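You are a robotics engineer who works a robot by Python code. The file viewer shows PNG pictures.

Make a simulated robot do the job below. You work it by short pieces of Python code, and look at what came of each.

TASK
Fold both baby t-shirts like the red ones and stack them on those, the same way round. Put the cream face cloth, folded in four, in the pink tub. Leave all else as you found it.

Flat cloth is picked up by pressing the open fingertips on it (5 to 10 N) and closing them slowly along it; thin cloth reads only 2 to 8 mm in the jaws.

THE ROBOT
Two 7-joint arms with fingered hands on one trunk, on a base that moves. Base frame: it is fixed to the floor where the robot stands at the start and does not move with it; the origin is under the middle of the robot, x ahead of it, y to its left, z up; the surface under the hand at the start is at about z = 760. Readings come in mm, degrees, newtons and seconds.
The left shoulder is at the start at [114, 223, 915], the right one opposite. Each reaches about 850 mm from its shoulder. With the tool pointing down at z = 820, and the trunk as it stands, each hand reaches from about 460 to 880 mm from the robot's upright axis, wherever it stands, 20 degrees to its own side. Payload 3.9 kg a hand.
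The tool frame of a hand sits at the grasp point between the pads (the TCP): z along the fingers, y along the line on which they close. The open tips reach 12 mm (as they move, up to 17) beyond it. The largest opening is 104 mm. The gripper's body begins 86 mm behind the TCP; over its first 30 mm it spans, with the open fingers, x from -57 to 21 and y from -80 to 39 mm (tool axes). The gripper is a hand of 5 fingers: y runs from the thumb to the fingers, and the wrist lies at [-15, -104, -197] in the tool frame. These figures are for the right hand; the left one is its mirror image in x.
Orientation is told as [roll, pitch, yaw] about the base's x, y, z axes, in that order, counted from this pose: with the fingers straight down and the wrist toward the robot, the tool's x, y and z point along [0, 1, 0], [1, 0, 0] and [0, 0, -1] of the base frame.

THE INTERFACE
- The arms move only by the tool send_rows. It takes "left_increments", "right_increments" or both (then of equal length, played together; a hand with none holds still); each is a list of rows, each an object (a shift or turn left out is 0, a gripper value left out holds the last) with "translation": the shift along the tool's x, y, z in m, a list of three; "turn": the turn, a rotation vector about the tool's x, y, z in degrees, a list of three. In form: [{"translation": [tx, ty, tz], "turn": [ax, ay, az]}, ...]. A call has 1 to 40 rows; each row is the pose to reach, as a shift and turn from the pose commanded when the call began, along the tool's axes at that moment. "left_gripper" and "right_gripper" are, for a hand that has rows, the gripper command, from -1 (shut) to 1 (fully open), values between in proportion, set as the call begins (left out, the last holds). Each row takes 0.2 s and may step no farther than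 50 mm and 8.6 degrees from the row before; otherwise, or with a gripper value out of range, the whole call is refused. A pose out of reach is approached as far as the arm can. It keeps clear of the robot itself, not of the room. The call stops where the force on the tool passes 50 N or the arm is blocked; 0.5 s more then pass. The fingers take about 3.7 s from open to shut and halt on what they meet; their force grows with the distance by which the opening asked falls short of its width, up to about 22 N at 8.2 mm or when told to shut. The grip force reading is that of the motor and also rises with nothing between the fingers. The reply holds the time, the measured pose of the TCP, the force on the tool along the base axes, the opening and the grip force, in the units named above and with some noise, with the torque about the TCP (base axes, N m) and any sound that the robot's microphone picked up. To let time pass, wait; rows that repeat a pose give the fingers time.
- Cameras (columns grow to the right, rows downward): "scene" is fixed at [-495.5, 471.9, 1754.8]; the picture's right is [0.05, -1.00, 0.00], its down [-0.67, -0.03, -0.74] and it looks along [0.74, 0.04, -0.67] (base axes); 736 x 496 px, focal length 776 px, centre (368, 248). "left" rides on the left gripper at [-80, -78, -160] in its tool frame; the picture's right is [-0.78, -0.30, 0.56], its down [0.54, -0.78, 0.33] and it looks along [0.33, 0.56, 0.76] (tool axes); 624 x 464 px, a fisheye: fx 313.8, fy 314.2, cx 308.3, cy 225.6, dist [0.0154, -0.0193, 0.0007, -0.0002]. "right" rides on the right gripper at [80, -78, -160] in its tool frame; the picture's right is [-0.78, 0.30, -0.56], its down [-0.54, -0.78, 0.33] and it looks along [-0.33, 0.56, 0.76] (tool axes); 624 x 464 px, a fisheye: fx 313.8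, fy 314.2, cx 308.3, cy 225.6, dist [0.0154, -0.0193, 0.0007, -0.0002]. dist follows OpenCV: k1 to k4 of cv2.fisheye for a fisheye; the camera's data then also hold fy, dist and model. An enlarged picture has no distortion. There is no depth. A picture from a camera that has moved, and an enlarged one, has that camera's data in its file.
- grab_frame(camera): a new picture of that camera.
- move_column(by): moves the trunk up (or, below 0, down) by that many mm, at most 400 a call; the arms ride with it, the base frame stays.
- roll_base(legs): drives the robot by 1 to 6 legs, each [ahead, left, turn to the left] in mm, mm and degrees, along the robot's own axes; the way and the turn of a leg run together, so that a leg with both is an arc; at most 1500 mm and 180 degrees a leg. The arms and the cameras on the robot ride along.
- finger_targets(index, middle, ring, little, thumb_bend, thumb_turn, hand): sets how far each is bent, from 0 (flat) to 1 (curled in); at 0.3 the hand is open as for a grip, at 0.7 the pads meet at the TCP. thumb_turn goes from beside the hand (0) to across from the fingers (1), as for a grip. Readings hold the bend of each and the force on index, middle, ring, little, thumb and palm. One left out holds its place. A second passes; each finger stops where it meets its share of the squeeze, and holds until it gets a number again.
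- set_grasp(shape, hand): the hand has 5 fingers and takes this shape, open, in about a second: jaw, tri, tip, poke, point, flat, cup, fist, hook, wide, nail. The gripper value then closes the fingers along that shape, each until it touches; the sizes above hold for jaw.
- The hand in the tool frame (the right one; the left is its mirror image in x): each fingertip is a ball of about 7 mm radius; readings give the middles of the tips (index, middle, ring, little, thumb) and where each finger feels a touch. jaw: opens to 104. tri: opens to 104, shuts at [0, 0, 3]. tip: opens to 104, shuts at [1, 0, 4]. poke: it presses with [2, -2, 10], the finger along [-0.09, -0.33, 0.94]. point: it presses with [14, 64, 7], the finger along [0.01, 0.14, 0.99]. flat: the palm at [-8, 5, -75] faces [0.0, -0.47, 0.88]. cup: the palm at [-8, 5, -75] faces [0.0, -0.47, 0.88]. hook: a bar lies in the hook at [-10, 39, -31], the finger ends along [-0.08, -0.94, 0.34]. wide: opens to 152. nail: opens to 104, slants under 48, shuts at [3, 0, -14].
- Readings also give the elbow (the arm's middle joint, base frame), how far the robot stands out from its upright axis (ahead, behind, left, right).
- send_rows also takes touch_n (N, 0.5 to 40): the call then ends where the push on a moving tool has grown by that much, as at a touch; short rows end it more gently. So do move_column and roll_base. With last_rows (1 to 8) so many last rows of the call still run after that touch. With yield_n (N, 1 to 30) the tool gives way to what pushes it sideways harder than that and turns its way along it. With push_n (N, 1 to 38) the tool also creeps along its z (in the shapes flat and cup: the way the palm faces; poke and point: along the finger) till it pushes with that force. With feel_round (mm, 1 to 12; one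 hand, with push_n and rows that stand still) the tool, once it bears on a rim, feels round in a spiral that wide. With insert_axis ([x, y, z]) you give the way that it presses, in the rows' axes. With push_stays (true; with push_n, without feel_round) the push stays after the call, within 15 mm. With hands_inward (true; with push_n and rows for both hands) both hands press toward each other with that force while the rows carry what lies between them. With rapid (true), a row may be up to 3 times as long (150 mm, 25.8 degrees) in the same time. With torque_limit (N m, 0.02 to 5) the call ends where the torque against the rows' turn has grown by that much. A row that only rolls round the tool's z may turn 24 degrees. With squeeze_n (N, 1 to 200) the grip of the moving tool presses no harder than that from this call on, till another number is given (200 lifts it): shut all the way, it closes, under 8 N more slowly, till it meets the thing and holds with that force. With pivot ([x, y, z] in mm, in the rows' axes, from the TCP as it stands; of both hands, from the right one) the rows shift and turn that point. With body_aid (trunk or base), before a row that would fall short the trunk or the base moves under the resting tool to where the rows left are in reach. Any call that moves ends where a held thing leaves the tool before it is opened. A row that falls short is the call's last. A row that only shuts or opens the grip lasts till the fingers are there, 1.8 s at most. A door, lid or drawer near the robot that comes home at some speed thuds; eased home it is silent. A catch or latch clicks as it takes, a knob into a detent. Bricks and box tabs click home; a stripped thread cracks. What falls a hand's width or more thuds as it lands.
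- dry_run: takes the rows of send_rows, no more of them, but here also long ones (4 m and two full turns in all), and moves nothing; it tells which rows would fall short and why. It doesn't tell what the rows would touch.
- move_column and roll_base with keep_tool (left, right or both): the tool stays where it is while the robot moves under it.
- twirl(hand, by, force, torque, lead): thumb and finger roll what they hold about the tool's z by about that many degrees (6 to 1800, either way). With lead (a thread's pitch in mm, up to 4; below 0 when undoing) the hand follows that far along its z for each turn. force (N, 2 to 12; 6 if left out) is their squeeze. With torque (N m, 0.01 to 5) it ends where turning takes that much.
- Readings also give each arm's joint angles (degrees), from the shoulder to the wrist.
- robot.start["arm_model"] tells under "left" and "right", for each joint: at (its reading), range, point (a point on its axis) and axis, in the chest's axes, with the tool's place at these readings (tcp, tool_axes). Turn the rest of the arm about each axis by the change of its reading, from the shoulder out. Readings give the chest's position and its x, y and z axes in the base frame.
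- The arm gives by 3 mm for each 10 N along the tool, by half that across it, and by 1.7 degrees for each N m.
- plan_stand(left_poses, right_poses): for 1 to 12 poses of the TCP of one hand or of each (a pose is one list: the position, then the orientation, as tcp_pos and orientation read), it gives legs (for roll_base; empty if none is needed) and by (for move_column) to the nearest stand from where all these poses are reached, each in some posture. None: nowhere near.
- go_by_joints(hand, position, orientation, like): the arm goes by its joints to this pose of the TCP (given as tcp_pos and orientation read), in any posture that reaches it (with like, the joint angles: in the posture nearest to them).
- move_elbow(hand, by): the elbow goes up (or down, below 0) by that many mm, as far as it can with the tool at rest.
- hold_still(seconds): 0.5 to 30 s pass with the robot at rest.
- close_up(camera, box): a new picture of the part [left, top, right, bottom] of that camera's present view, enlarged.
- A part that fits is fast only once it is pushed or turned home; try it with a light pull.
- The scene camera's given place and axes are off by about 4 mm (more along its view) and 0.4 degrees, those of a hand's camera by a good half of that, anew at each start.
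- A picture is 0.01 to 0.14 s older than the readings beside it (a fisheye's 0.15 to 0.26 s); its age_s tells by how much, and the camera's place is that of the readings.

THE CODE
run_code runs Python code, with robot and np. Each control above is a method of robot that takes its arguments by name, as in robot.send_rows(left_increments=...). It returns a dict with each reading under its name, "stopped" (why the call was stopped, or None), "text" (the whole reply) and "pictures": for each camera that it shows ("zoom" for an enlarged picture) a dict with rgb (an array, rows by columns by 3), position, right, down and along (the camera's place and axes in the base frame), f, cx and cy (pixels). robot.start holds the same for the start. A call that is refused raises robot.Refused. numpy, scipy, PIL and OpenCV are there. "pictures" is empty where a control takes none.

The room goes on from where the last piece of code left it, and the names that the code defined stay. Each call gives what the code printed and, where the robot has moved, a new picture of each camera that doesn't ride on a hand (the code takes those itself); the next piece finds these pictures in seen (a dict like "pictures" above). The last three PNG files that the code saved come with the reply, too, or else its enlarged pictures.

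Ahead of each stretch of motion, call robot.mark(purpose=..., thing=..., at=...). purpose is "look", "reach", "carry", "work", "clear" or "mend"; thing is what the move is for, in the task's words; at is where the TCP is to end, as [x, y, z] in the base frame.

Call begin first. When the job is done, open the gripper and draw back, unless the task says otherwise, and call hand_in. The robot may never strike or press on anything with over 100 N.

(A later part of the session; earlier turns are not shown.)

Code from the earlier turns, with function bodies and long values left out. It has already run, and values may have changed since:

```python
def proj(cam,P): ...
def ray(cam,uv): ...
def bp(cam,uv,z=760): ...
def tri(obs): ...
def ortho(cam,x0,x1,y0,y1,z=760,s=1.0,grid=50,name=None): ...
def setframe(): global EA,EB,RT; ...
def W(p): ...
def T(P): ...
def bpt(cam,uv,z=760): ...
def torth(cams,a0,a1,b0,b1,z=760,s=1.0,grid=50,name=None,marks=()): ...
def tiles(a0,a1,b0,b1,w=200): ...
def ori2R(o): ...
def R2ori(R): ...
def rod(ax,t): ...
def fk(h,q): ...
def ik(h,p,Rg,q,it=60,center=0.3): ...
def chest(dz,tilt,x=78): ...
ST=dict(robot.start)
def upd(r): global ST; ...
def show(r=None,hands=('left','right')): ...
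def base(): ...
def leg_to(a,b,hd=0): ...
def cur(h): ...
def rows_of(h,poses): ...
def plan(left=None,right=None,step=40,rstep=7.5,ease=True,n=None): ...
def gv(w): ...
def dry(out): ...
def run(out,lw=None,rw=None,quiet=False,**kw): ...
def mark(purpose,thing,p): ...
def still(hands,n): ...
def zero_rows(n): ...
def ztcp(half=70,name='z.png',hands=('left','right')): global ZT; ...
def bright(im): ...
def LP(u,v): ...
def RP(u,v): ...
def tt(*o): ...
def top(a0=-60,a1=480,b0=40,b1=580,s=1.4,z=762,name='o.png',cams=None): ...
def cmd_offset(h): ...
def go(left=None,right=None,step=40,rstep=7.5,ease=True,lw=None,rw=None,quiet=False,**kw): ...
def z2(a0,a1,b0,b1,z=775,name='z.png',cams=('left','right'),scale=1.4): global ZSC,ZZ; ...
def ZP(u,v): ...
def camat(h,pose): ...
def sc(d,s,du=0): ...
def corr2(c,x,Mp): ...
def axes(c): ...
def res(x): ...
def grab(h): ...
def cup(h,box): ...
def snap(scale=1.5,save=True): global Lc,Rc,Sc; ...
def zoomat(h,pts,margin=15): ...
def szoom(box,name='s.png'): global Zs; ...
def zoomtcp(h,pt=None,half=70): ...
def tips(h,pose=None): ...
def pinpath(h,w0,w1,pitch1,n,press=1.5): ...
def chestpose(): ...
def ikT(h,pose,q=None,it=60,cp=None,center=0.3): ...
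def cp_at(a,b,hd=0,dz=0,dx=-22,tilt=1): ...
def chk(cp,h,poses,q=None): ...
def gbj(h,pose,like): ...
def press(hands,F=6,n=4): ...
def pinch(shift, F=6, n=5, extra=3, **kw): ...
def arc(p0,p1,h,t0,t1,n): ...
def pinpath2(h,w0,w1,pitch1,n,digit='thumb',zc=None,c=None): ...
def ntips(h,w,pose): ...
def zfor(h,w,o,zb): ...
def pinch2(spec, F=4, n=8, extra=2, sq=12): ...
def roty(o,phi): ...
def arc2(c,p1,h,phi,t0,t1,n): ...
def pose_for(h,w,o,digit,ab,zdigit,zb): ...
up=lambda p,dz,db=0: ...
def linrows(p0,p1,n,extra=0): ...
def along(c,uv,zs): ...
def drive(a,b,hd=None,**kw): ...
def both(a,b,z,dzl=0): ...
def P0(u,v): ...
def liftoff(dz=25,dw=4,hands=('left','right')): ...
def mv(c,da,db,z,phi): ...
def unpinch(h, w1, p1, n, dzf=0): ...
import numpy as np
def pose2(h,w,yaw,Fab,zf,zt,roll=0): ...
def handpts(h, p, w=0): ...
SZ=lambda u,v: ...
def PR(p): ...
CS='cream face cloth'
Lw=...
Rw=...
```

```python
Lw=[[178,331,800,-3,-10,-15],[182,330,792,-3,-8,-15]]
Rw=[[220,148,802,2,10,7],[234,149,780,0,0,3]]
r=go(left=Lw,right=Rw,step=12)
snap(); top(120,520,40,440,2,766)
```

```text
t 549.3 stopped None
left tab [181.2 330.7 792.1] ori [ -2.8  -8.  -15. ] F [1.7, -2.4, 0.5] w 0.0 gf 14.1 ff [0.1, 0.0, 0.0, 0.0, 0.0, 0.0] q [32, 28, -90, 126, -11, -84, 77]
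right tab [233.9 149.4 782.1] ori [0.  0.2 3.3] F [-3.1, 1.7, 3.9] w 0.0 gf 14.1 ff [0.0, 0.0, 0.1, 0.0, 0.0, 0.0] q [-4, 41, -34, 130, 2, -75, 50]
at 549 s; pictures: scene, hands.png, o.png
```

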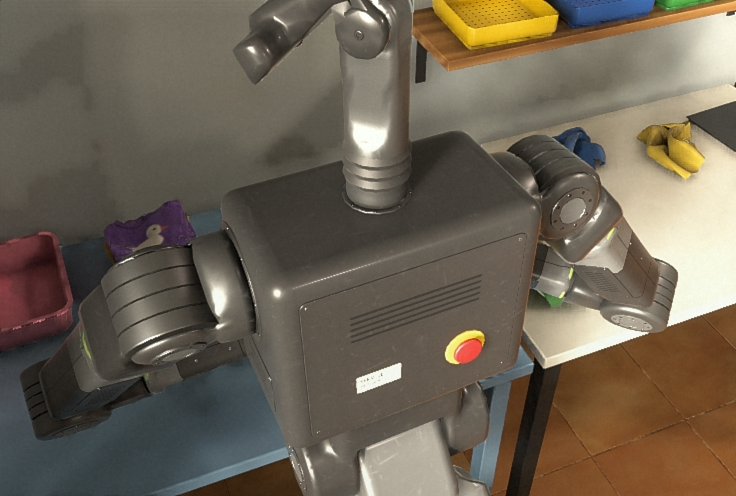

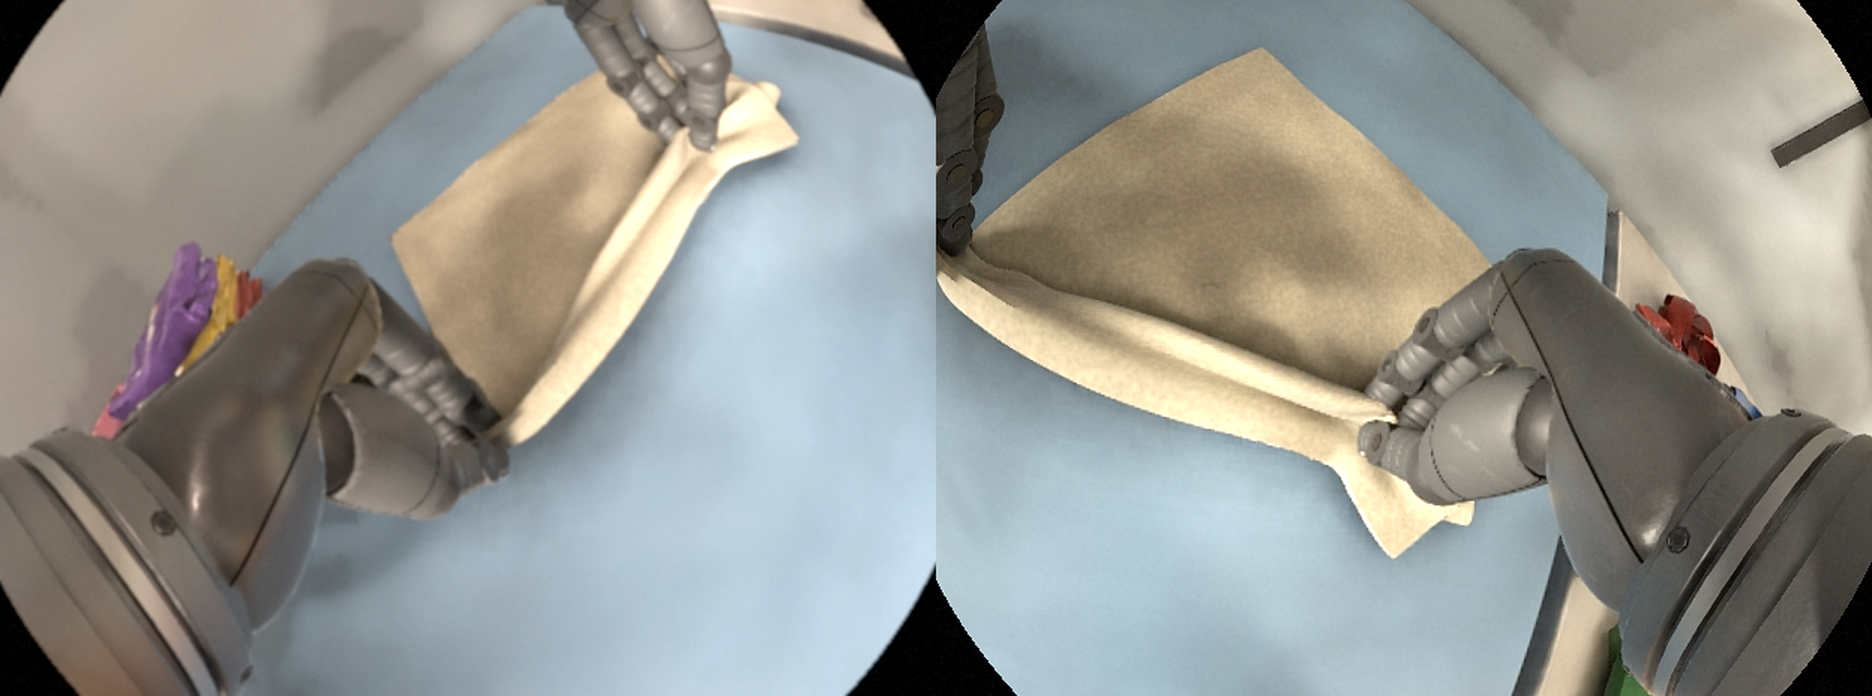

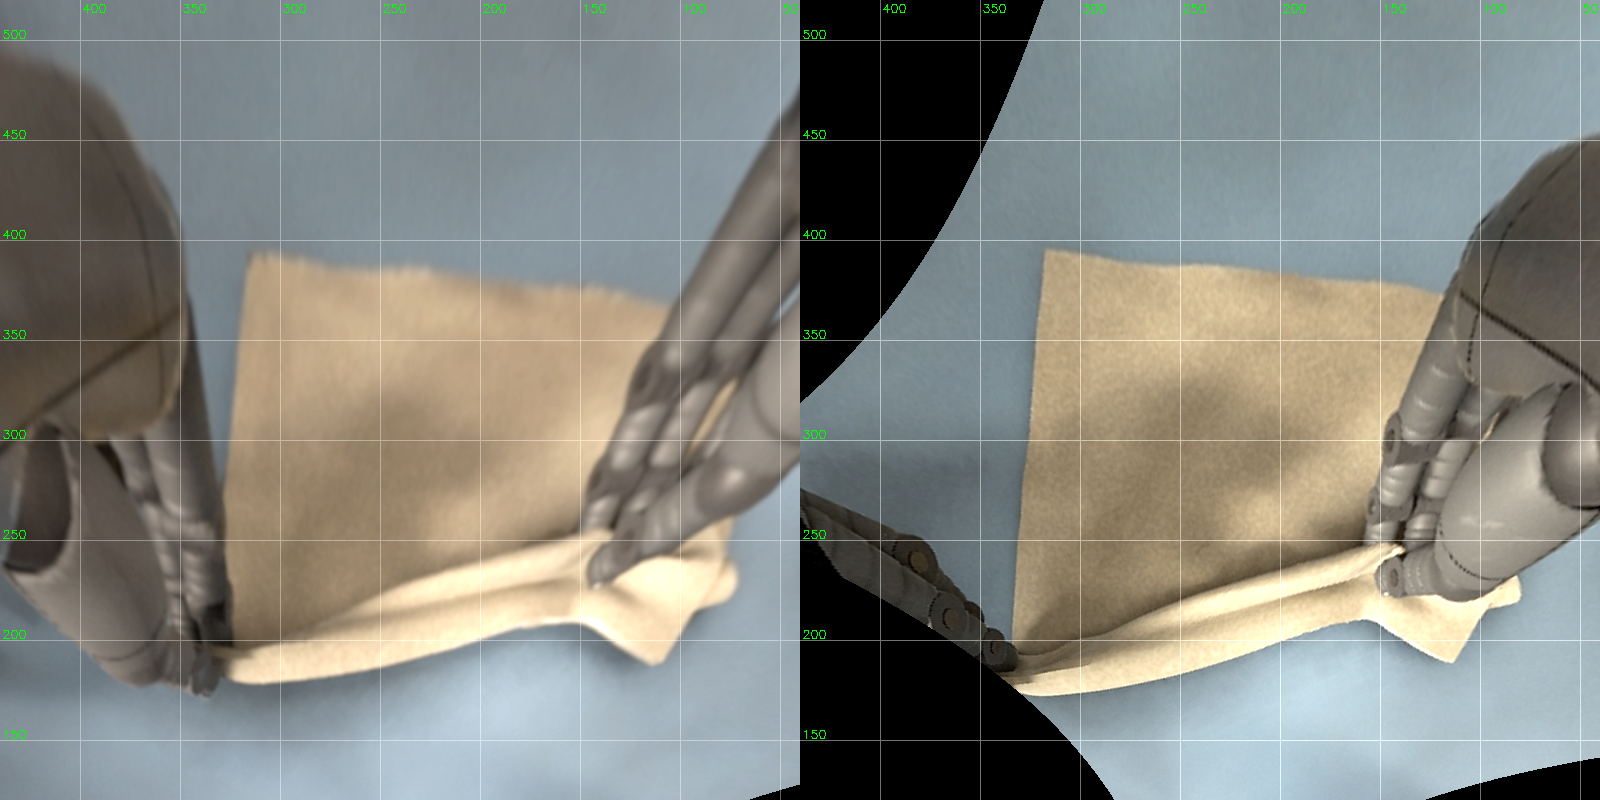

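```python
z2(160,270,70,200,772,name='z.png')
print('corner',end=' '); tt(LP(798,146),RP(1393,558))
print('notch',end=' '); tt(LP(722,175),RP(1332,467))
print('bump',end=' '); tt(LP(778,90),RP(1472,520))
```

```text
corner [190. 109. 759.] [0.3 0.3]
notch [211. 155. 763.] [0.5 0.5]
bump [223.  77. 765.] [1.3 1.3]
at 549 s; pictures: z.png
```

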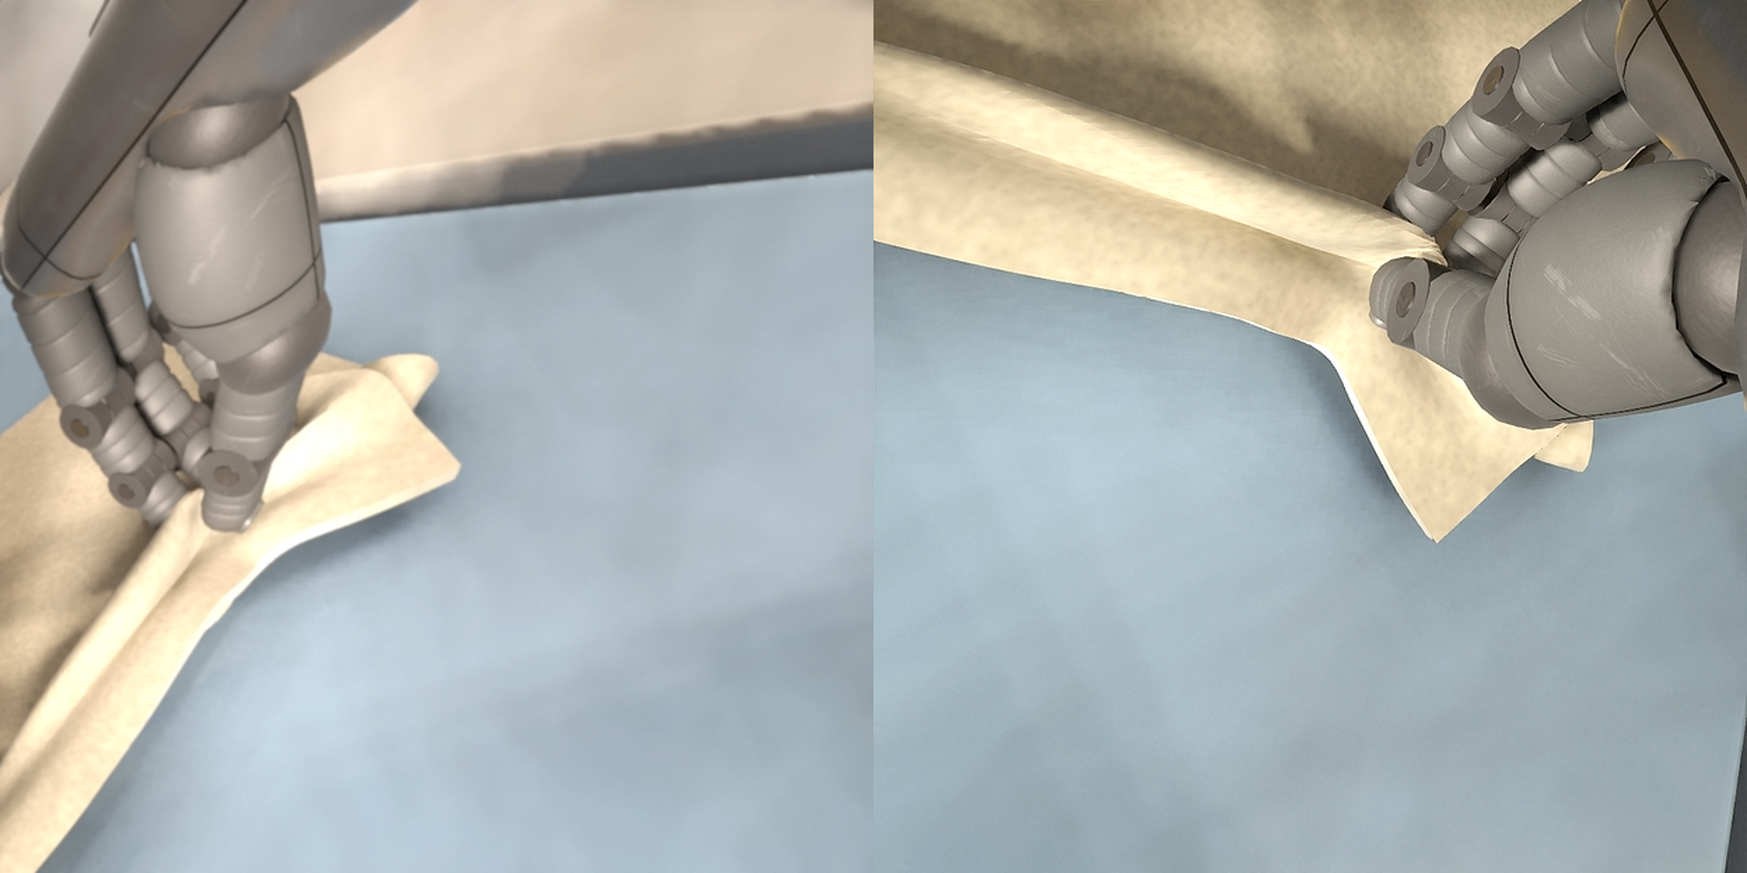

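```python
print('corner top',end=' '); tt(ZP(461,464),ZP(1437,541))
print('notch top',end=' '); tt(ZP(285,545),ZP(1328,346))
print('bump',end=' '); tt(ZP(438,365),ZP(1590,425))
print('thumb tip',np.round(ntips('right',0,cur('right'))[4]))
print(ST['left_elbow'] if 'left_elbow' in ST else [k for k in ST])
```

```text
corner top [188. 113. 769.] [1.6 1.6]
notch top [208. 154. 771.] [4.3 4.3]
bump [234.  66. 753.] [5.2 5.2]
thumb tip [226. 149. 779.]
[105.0, 897.0, 951.0]
at 549 s; pictures: none, as the robot has not moved
```

```python
cr=cur('right')
mark('work',CS,[200,125,778,0,0,0])
r=run({'right':linrows(cr,cr+np.array([-4,0,3,0,0,0]),4)},rw=26,quiet=True)
r=go(right=[[226,146,803,0,-2,3],[205,128,812,0,-6,5]],rw=36,step=15)
snap(); top(120,320,40,240,4,768); z2(160,270,70,200,772,name='z.png')
```

```text
t 553.3 stopped None
right tab [205.  127.9 812.2] ori [-0.1 -6.3  4.8] F [0.1, 0.2, 0.1] w 35.6 gf 0.0 ff [0.1, 0.1, 0.0, 0.0, 0.0, 0.0] q [-15, 48, -30, 140, -5, -69, 55]
at 553 s; pictures: scene, hands.png, o.png, z.png
```

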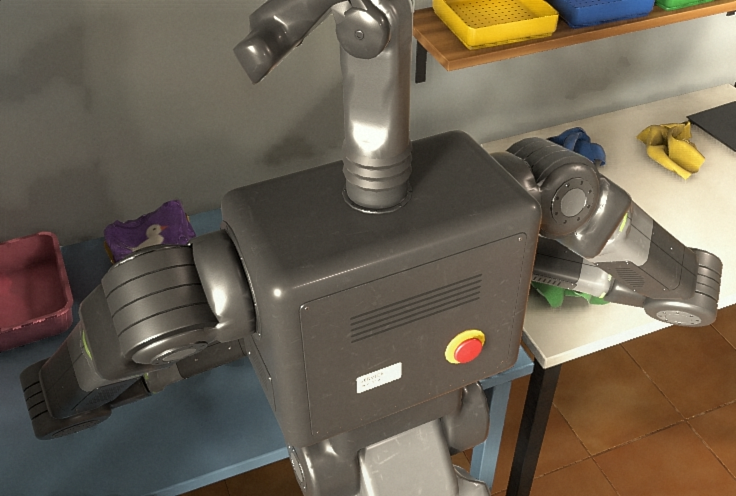

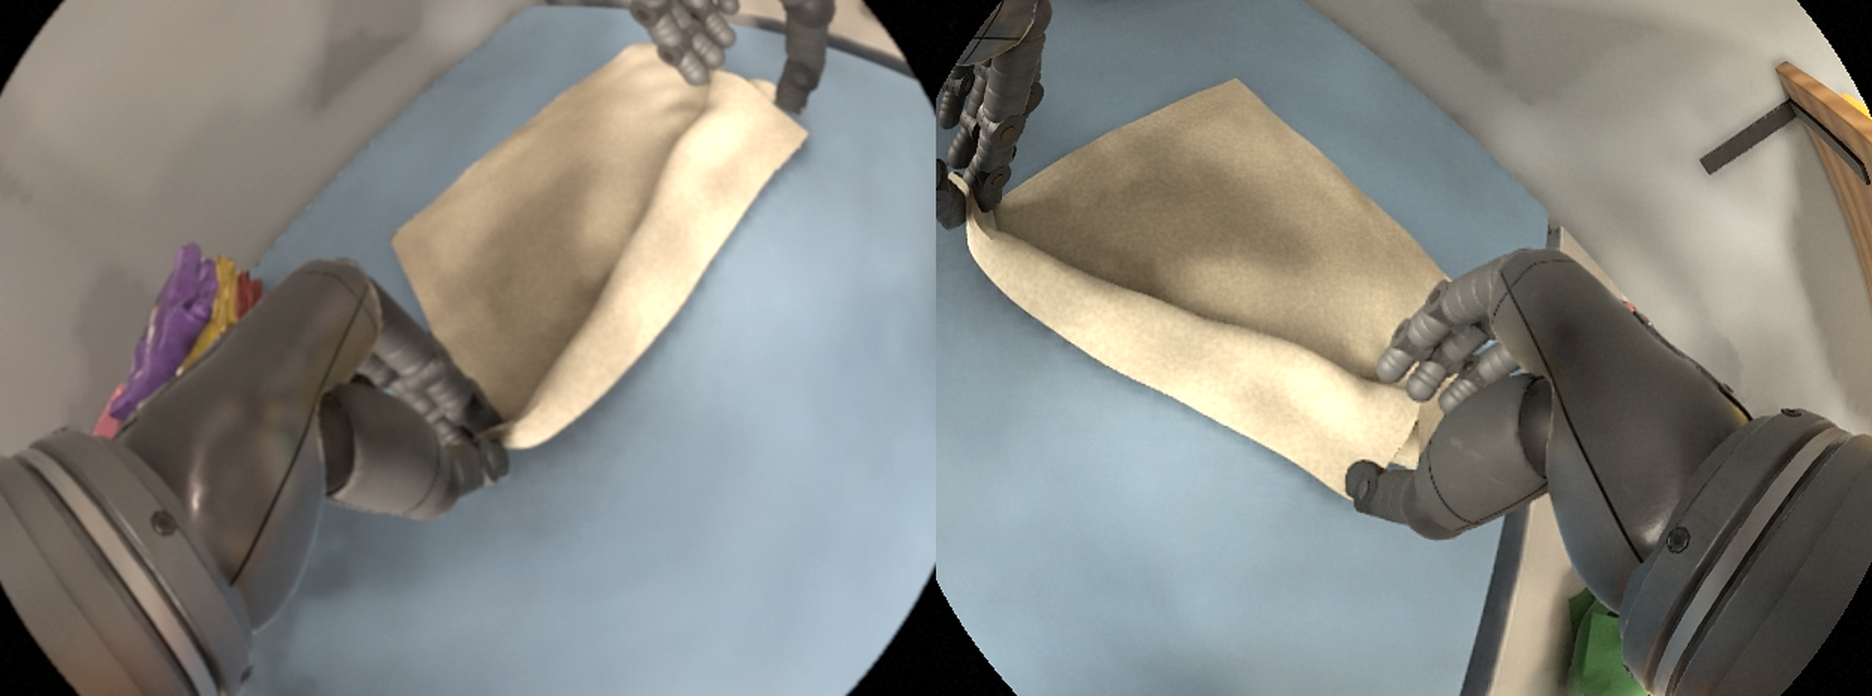

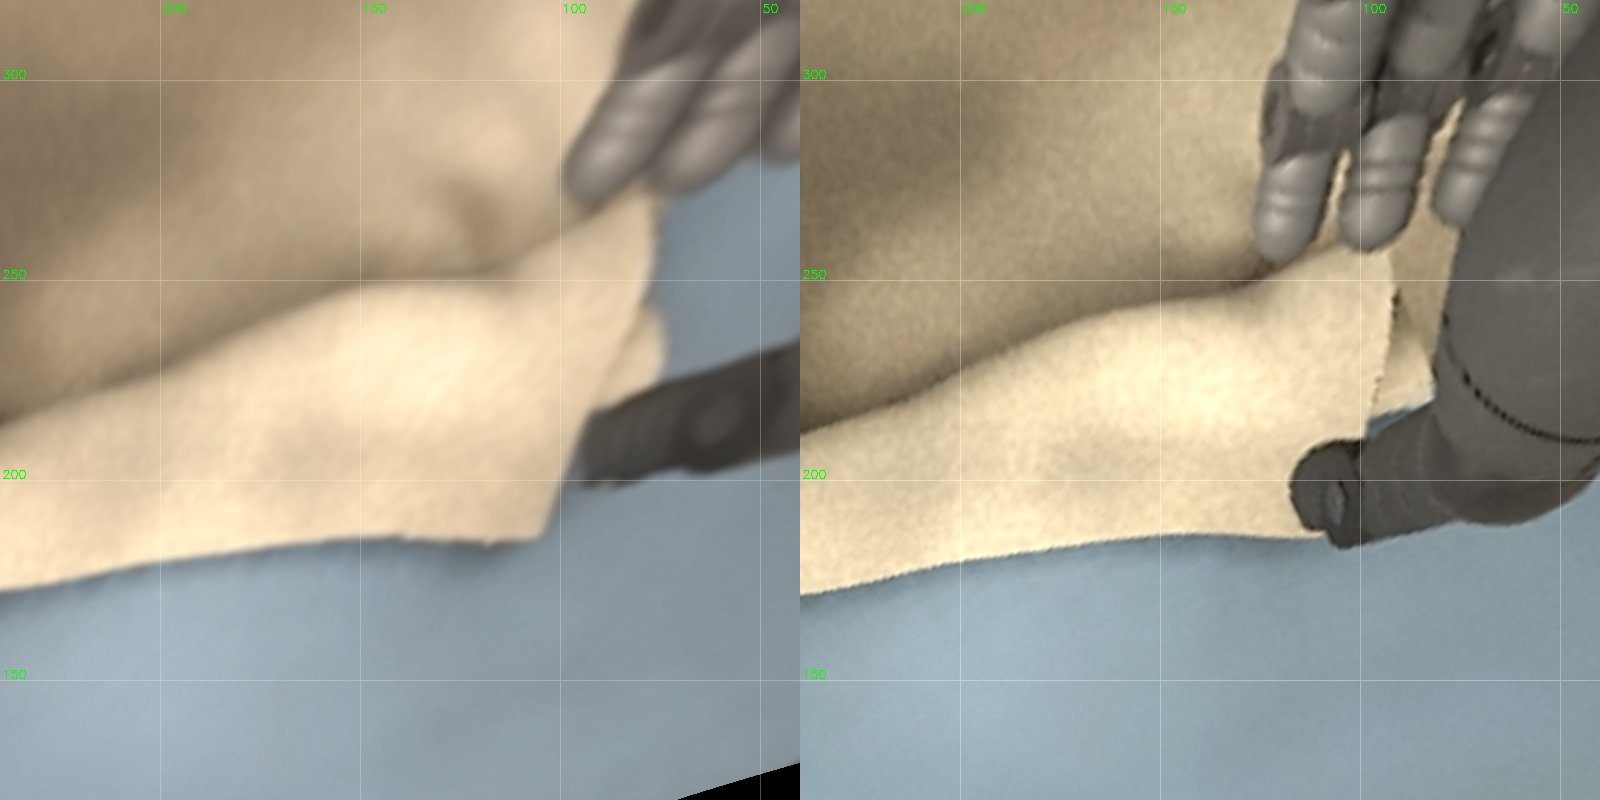

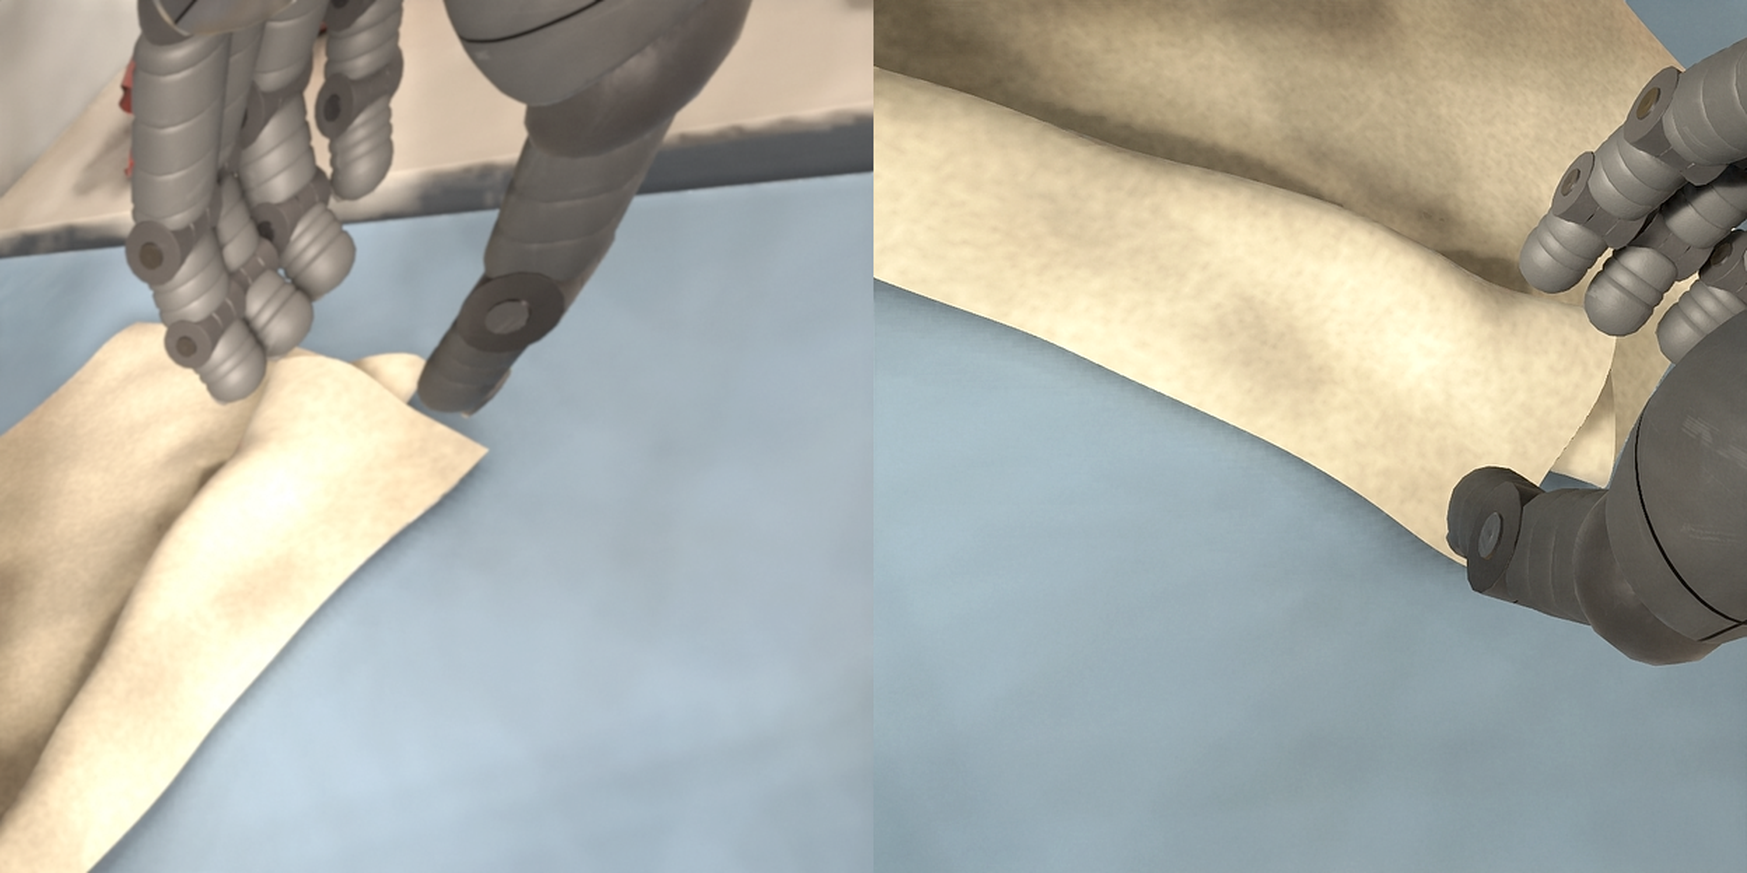

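```python
for yaw in (5,15,25):
    pr=pose_for('right',36,[0,-9,yaw],'fingers',(218,126+0.15*yaw),'thumb',765)
    c=pr.copy(); c[2]-=4
    pp=pinpath2('right',36,-9,-26,7,digit='fingers',c=c)
    print(yaw,np.round(pr,1),np.round(ntips('right',36,pr)).tolist(),np.round(pp[-1],1))
    P=plan(right=[up(pr,15),pr]); P['right']=np.vstack([P['right'],pp])
    print(dry(P).split('\n')[0])
```

```text
5 [192.6 127.  779.    0.   -9.    5. ] [[217.0, 135.0, 779.0], [219.0, 118.0, 779.0], [221.0, 102.0, 783.0], [221.0, 86.0, 795.0], [168.0, 125.0, 772.0]] [213.8 128.9 777.4   0.  -26.    5. ]
every row is in reach
15 [192.9 124.1 779.    0.   -9.   15. ] [[216.0, 136.0, 779.0], [220.0, 120.0, 779.0], [225.0, 104.0, 783.0], [228.0, 89.0, 795.0], [169.0, 118.0, 772.0]] [213.5 129.6 777.4   0.  -26.   15. ]
every row is in reach
25 [194.  121.3 779.    0.   -9.   25. ] [[214.0, 137.0, 779.0], [222.0, 122.0, 779.0], [229.0, 107.0, 783.0], [235.0, 93.0, 795.0], [172.0, 111.0, 772.0]] [213.3 130.3 777.4   0.  -26.   25. ]
every row is in reach
at 553 s; pictures: scene
```

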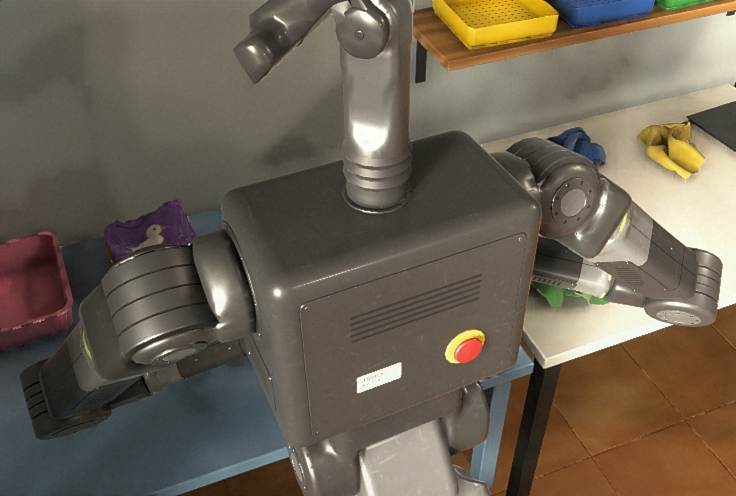

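```python
pr=pose_for('right',36,[0,-8,8],'fingers',(218,127),'thumb',767)
r=go(right=[up(pr,14),pr],step=15,quiet=True)
r=press(['right'],F=6,n=4)
show(r)
print(np.round(ntips('right',36,cur('right')),1))
ztcp(60,hands=('right',))
```

```text
t 555.4 stopped None
left tab [181.9 330.6 792. ] ori [ -2.8  -8.  -15. ] F [-0.6, -0.1, 0.7] w 0.0 gf 13.7 ff [0.1, 0.1, 0.0, 0.0, 0.0, 0.0] q [33, 28, -90, 126, -11, -83, 77]
right tab [193.3 125.8 776.5] ori [ 0.  -8.   7.7] F [-0.7, -0.8, 4.5] w 35.6 gf 0.1 ff [0.0, 0.1, 0.0, 0.0, 0.1, 0.0] q [-20, 50, -31, 134, -12, -58, 58]
[[217.6 135.2 776. ]
 [219.9 118.3 776. ]
 [222.6 102.  779.8]
 [223.9  86.6 792.1]
 [168.7 122.5 770. ]]
at 555 s; pictures: scene, z.png
```

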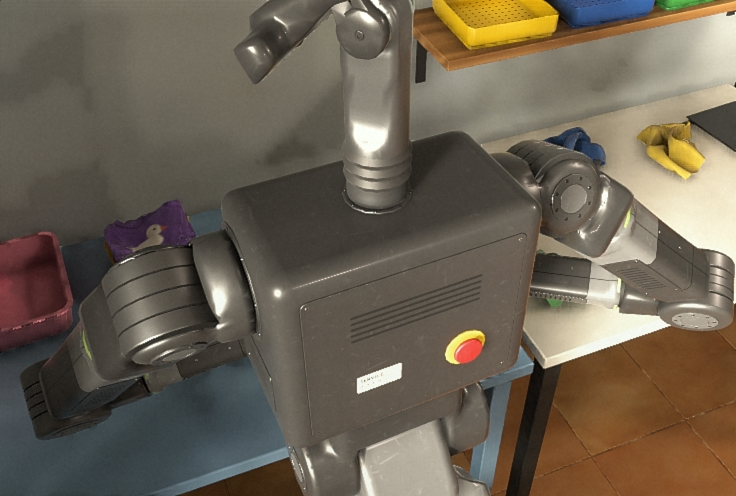

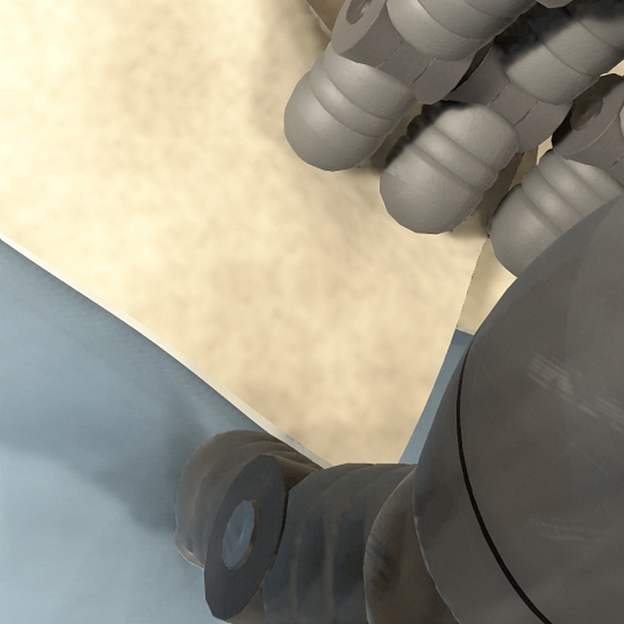

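```python
r=pinch2({'right':('fingers',-24)},F=5,n=7,extra=2,sq=14)
snap(); ztcp(60,hands=('right',))
```

```text
t 557.7 stopped None
right tab [213.9 129.3 778.4] ori [  0.2 -23.9   7.9] F [-0.6, 0.3, 1.8] w 0.0 gf 14.1 ff [0.0, 0.1, 0.1, 0.0, 0.1, 0.0] q [-30, 42, -26, 129, -37, -40, 68]
at 558 s; pictures: scene, hands.png, z.png
```

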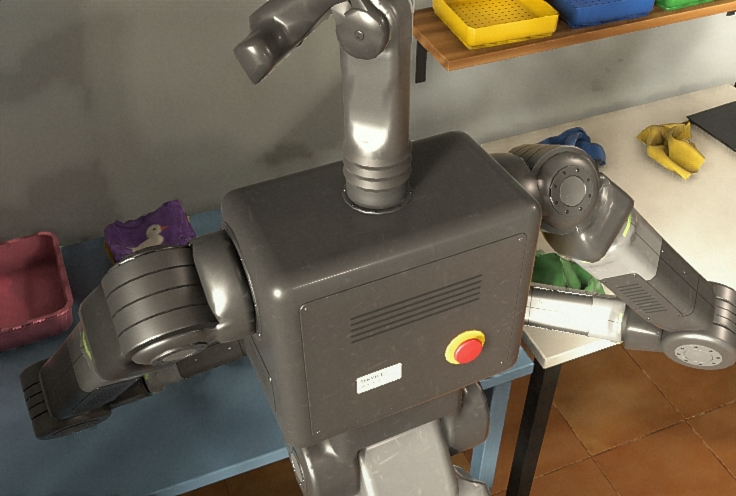

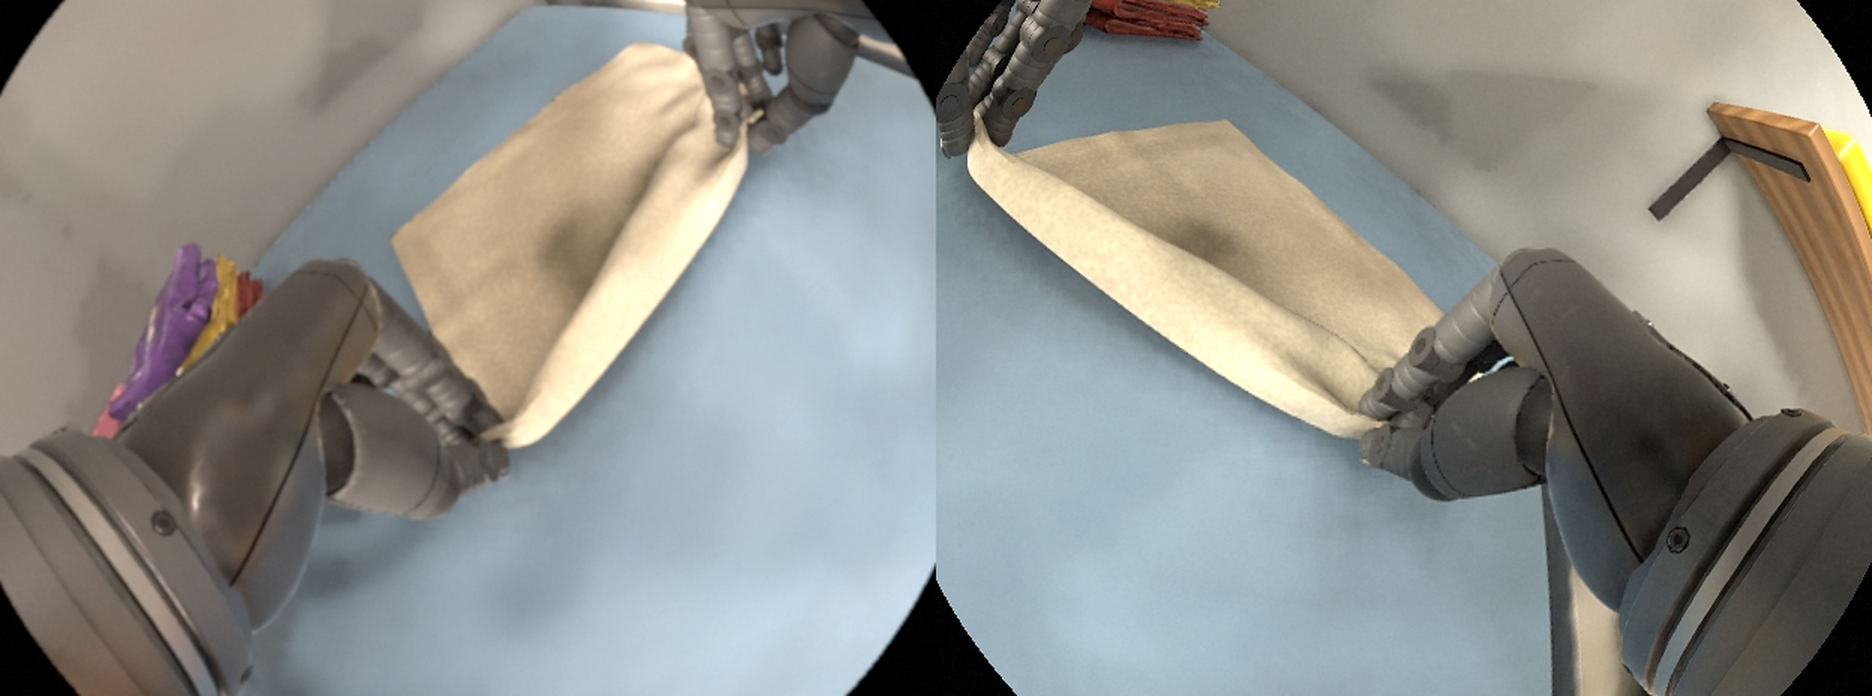

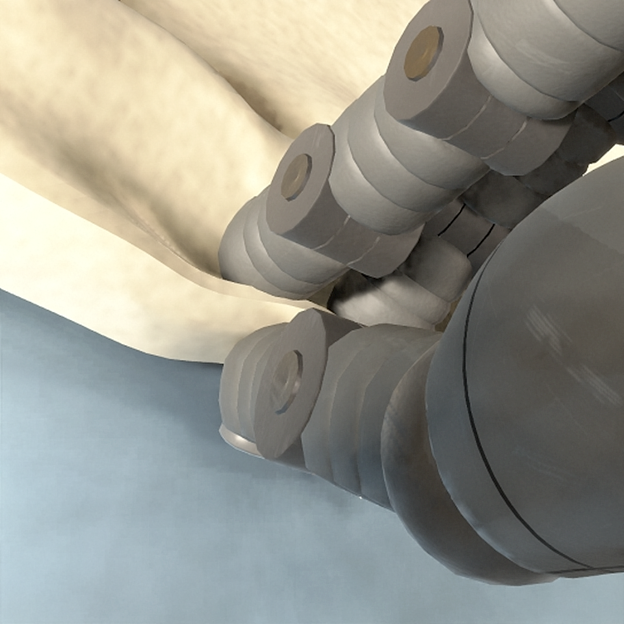

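```python
print(np.round(T(ST['right_elbow'])),np.round(T(ST['left_elbow'])))
Lw=[[205,326,830,-3,-6,-15],[245,318,858,-3,0,-16],[290,310,860,-3,6,-17],[332,303,836,-3,12,-18]]
Rw=[[214,124,820,0,-14,8],[234,117,856,0,-4,7],[270,109,860,0,5,6],[310,103,836,0,12,5]]
mark('work',CS,[376,296,786,0,0,0])
r=go(left=Lw,right=Rw,step=25)
snap(); top(120,520,20,420,2,766)
```

```text
[-168. -117.  983.] [ 60. 692. 951.]
t 561.0 stopped None
left tab [333.4 302.3 833.7] ori [ -2.9  12.4 -18. ] F [-0.1, -0.1, 0.5] w 0.0 gf 14.1 ff [0.0, 0.0, 0.1, 0.0, 0.0, 0.1] q [52, 14, -71, 96, 35, -82, 52]
right tab [310.9 102.  835.6] ori [-0.1 12.2  5. ] F [-0.2, 0.3, -0.2] w 0.0 gf 14.3 ff [0.1, 0.0, 0.0, 0.1, 0.1, 0.0] q [19, 45, -30, 119, 33, -86, 39]
at 561 s; pictures: scene, hands.png, o.png
```

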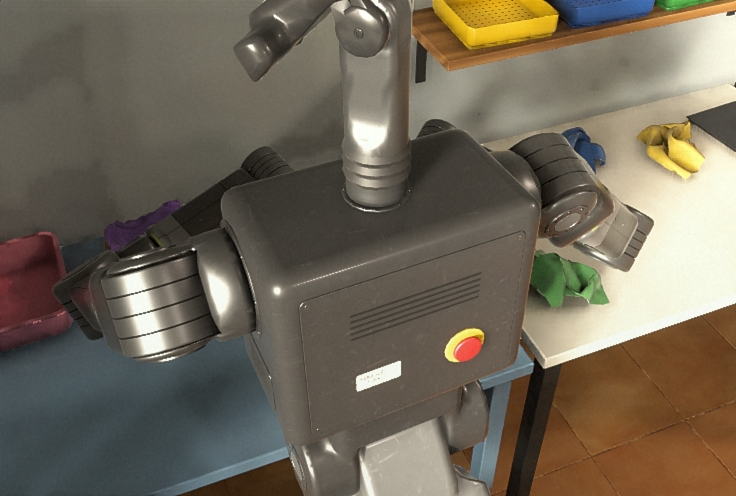

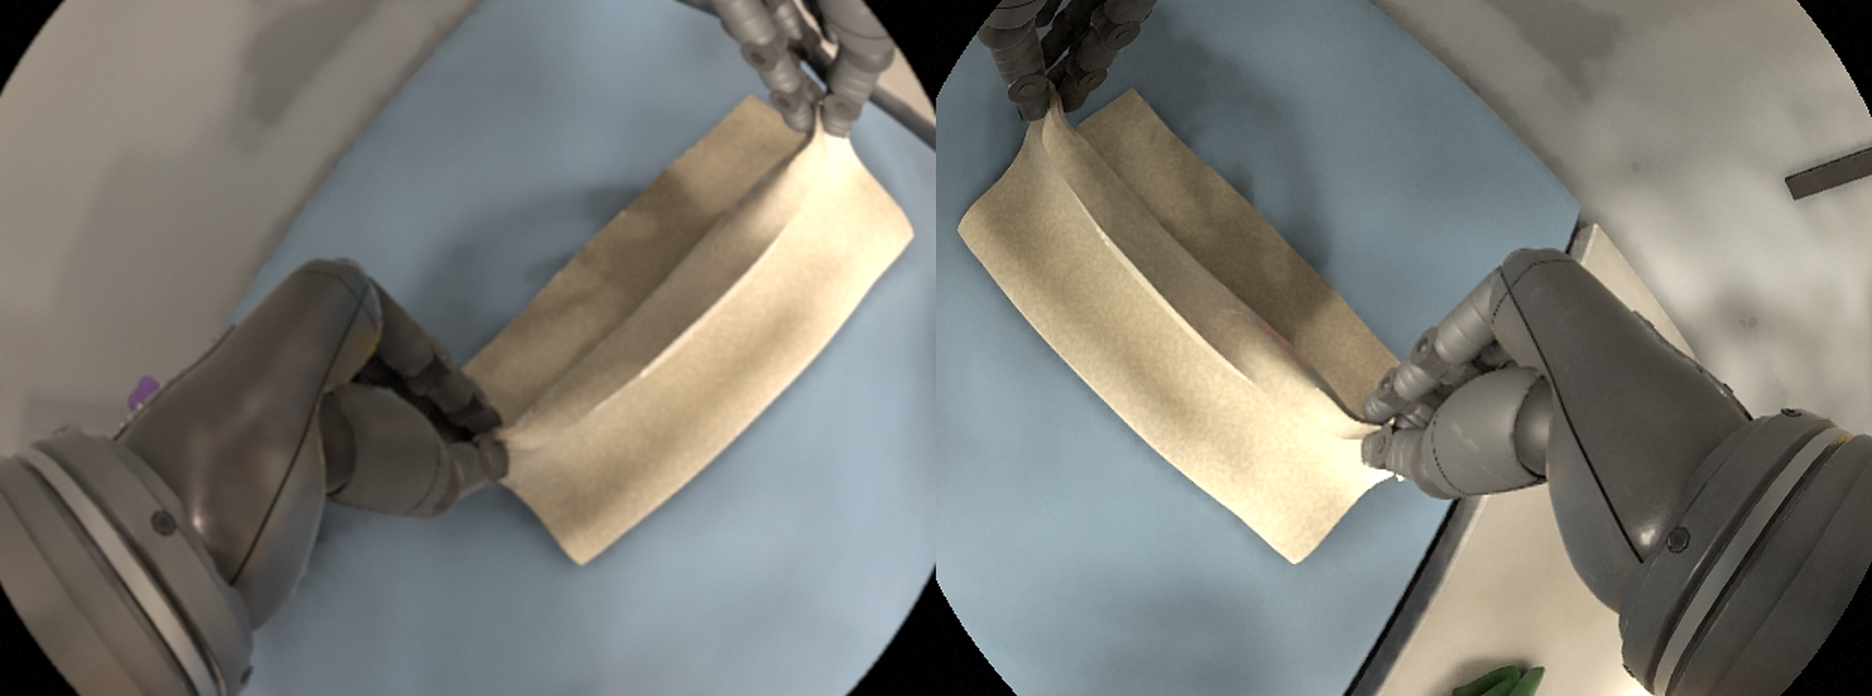

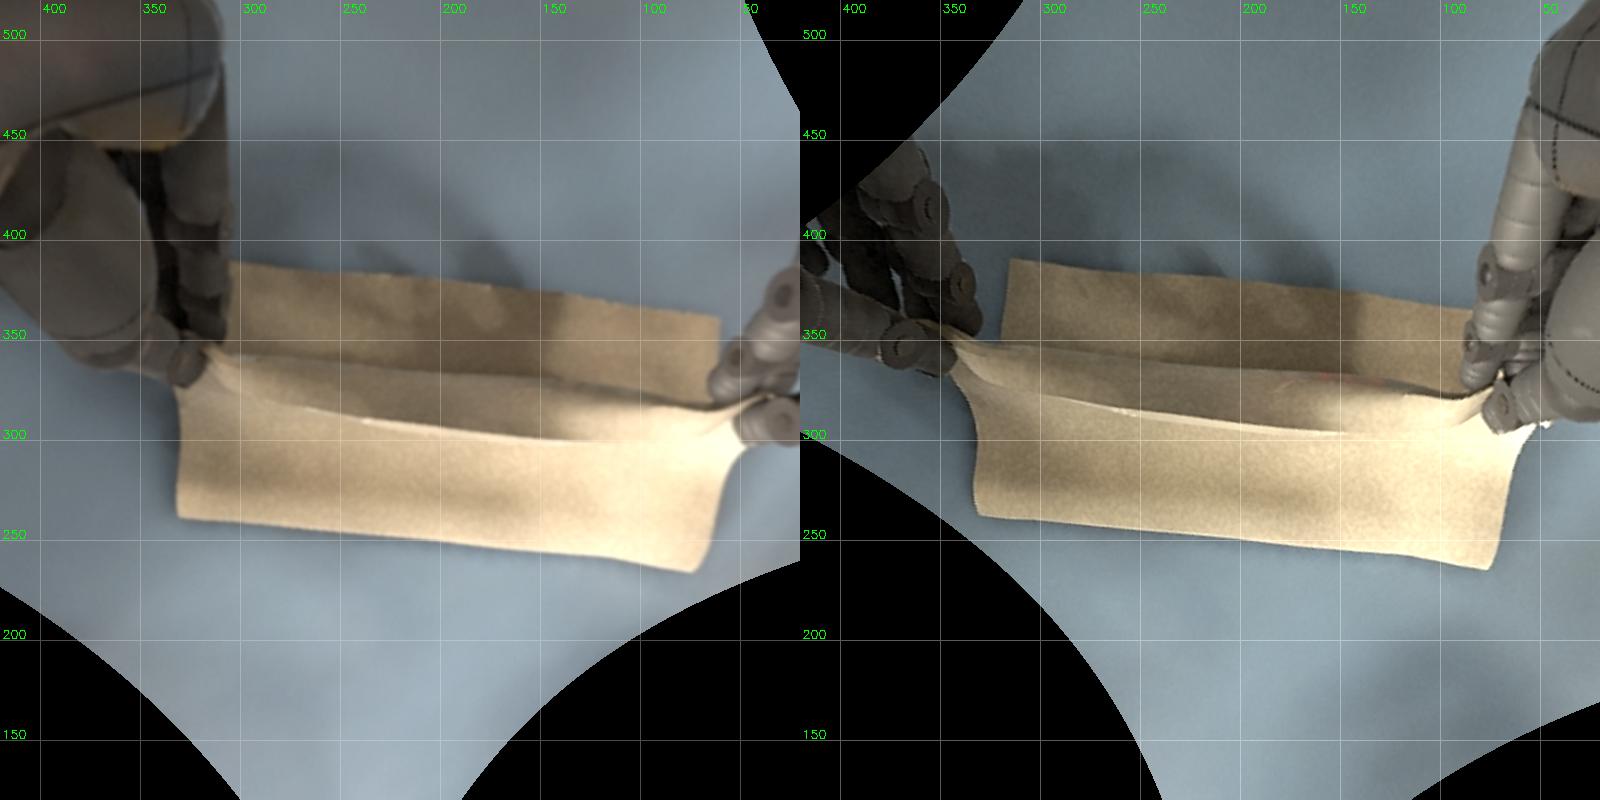

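```python
Lw=[[360,299,808,-3,18,-18],[374,297,788,-3,24,-18]]
Rw=[[335,94,808,0,18,3],[347,90,787,0,24,2]]
r=go(left=Lw,right=Rw,step=16)
snap(); top(170,470,20,370,2.5,770)
```

```text
t 562.5 stopped None
left tab [374.2 296.5 788.3] ori [ -3.2  24.  -18.2] F [0.1, -0.5, 0.5] w 0.0 gf 14.1 ff [0.0, 0.0, 0.0, 0.0, 0.1, 0.0] q [55, 4, -70, 69, 45, -79, 39]
right tab [346.5  90.6 786.7] ori [ 0.1 23.7  1.9] F [-0.6, 0.6, 0.4] w 0.0 gf 14.0 ff [0.0, 0.1, 0.1, 0.0, 0.1, 0.1] q [27, 38, -33, 98, 38, -88, 32]
at 563 s; pictures: scene, hands.png, o.png
```

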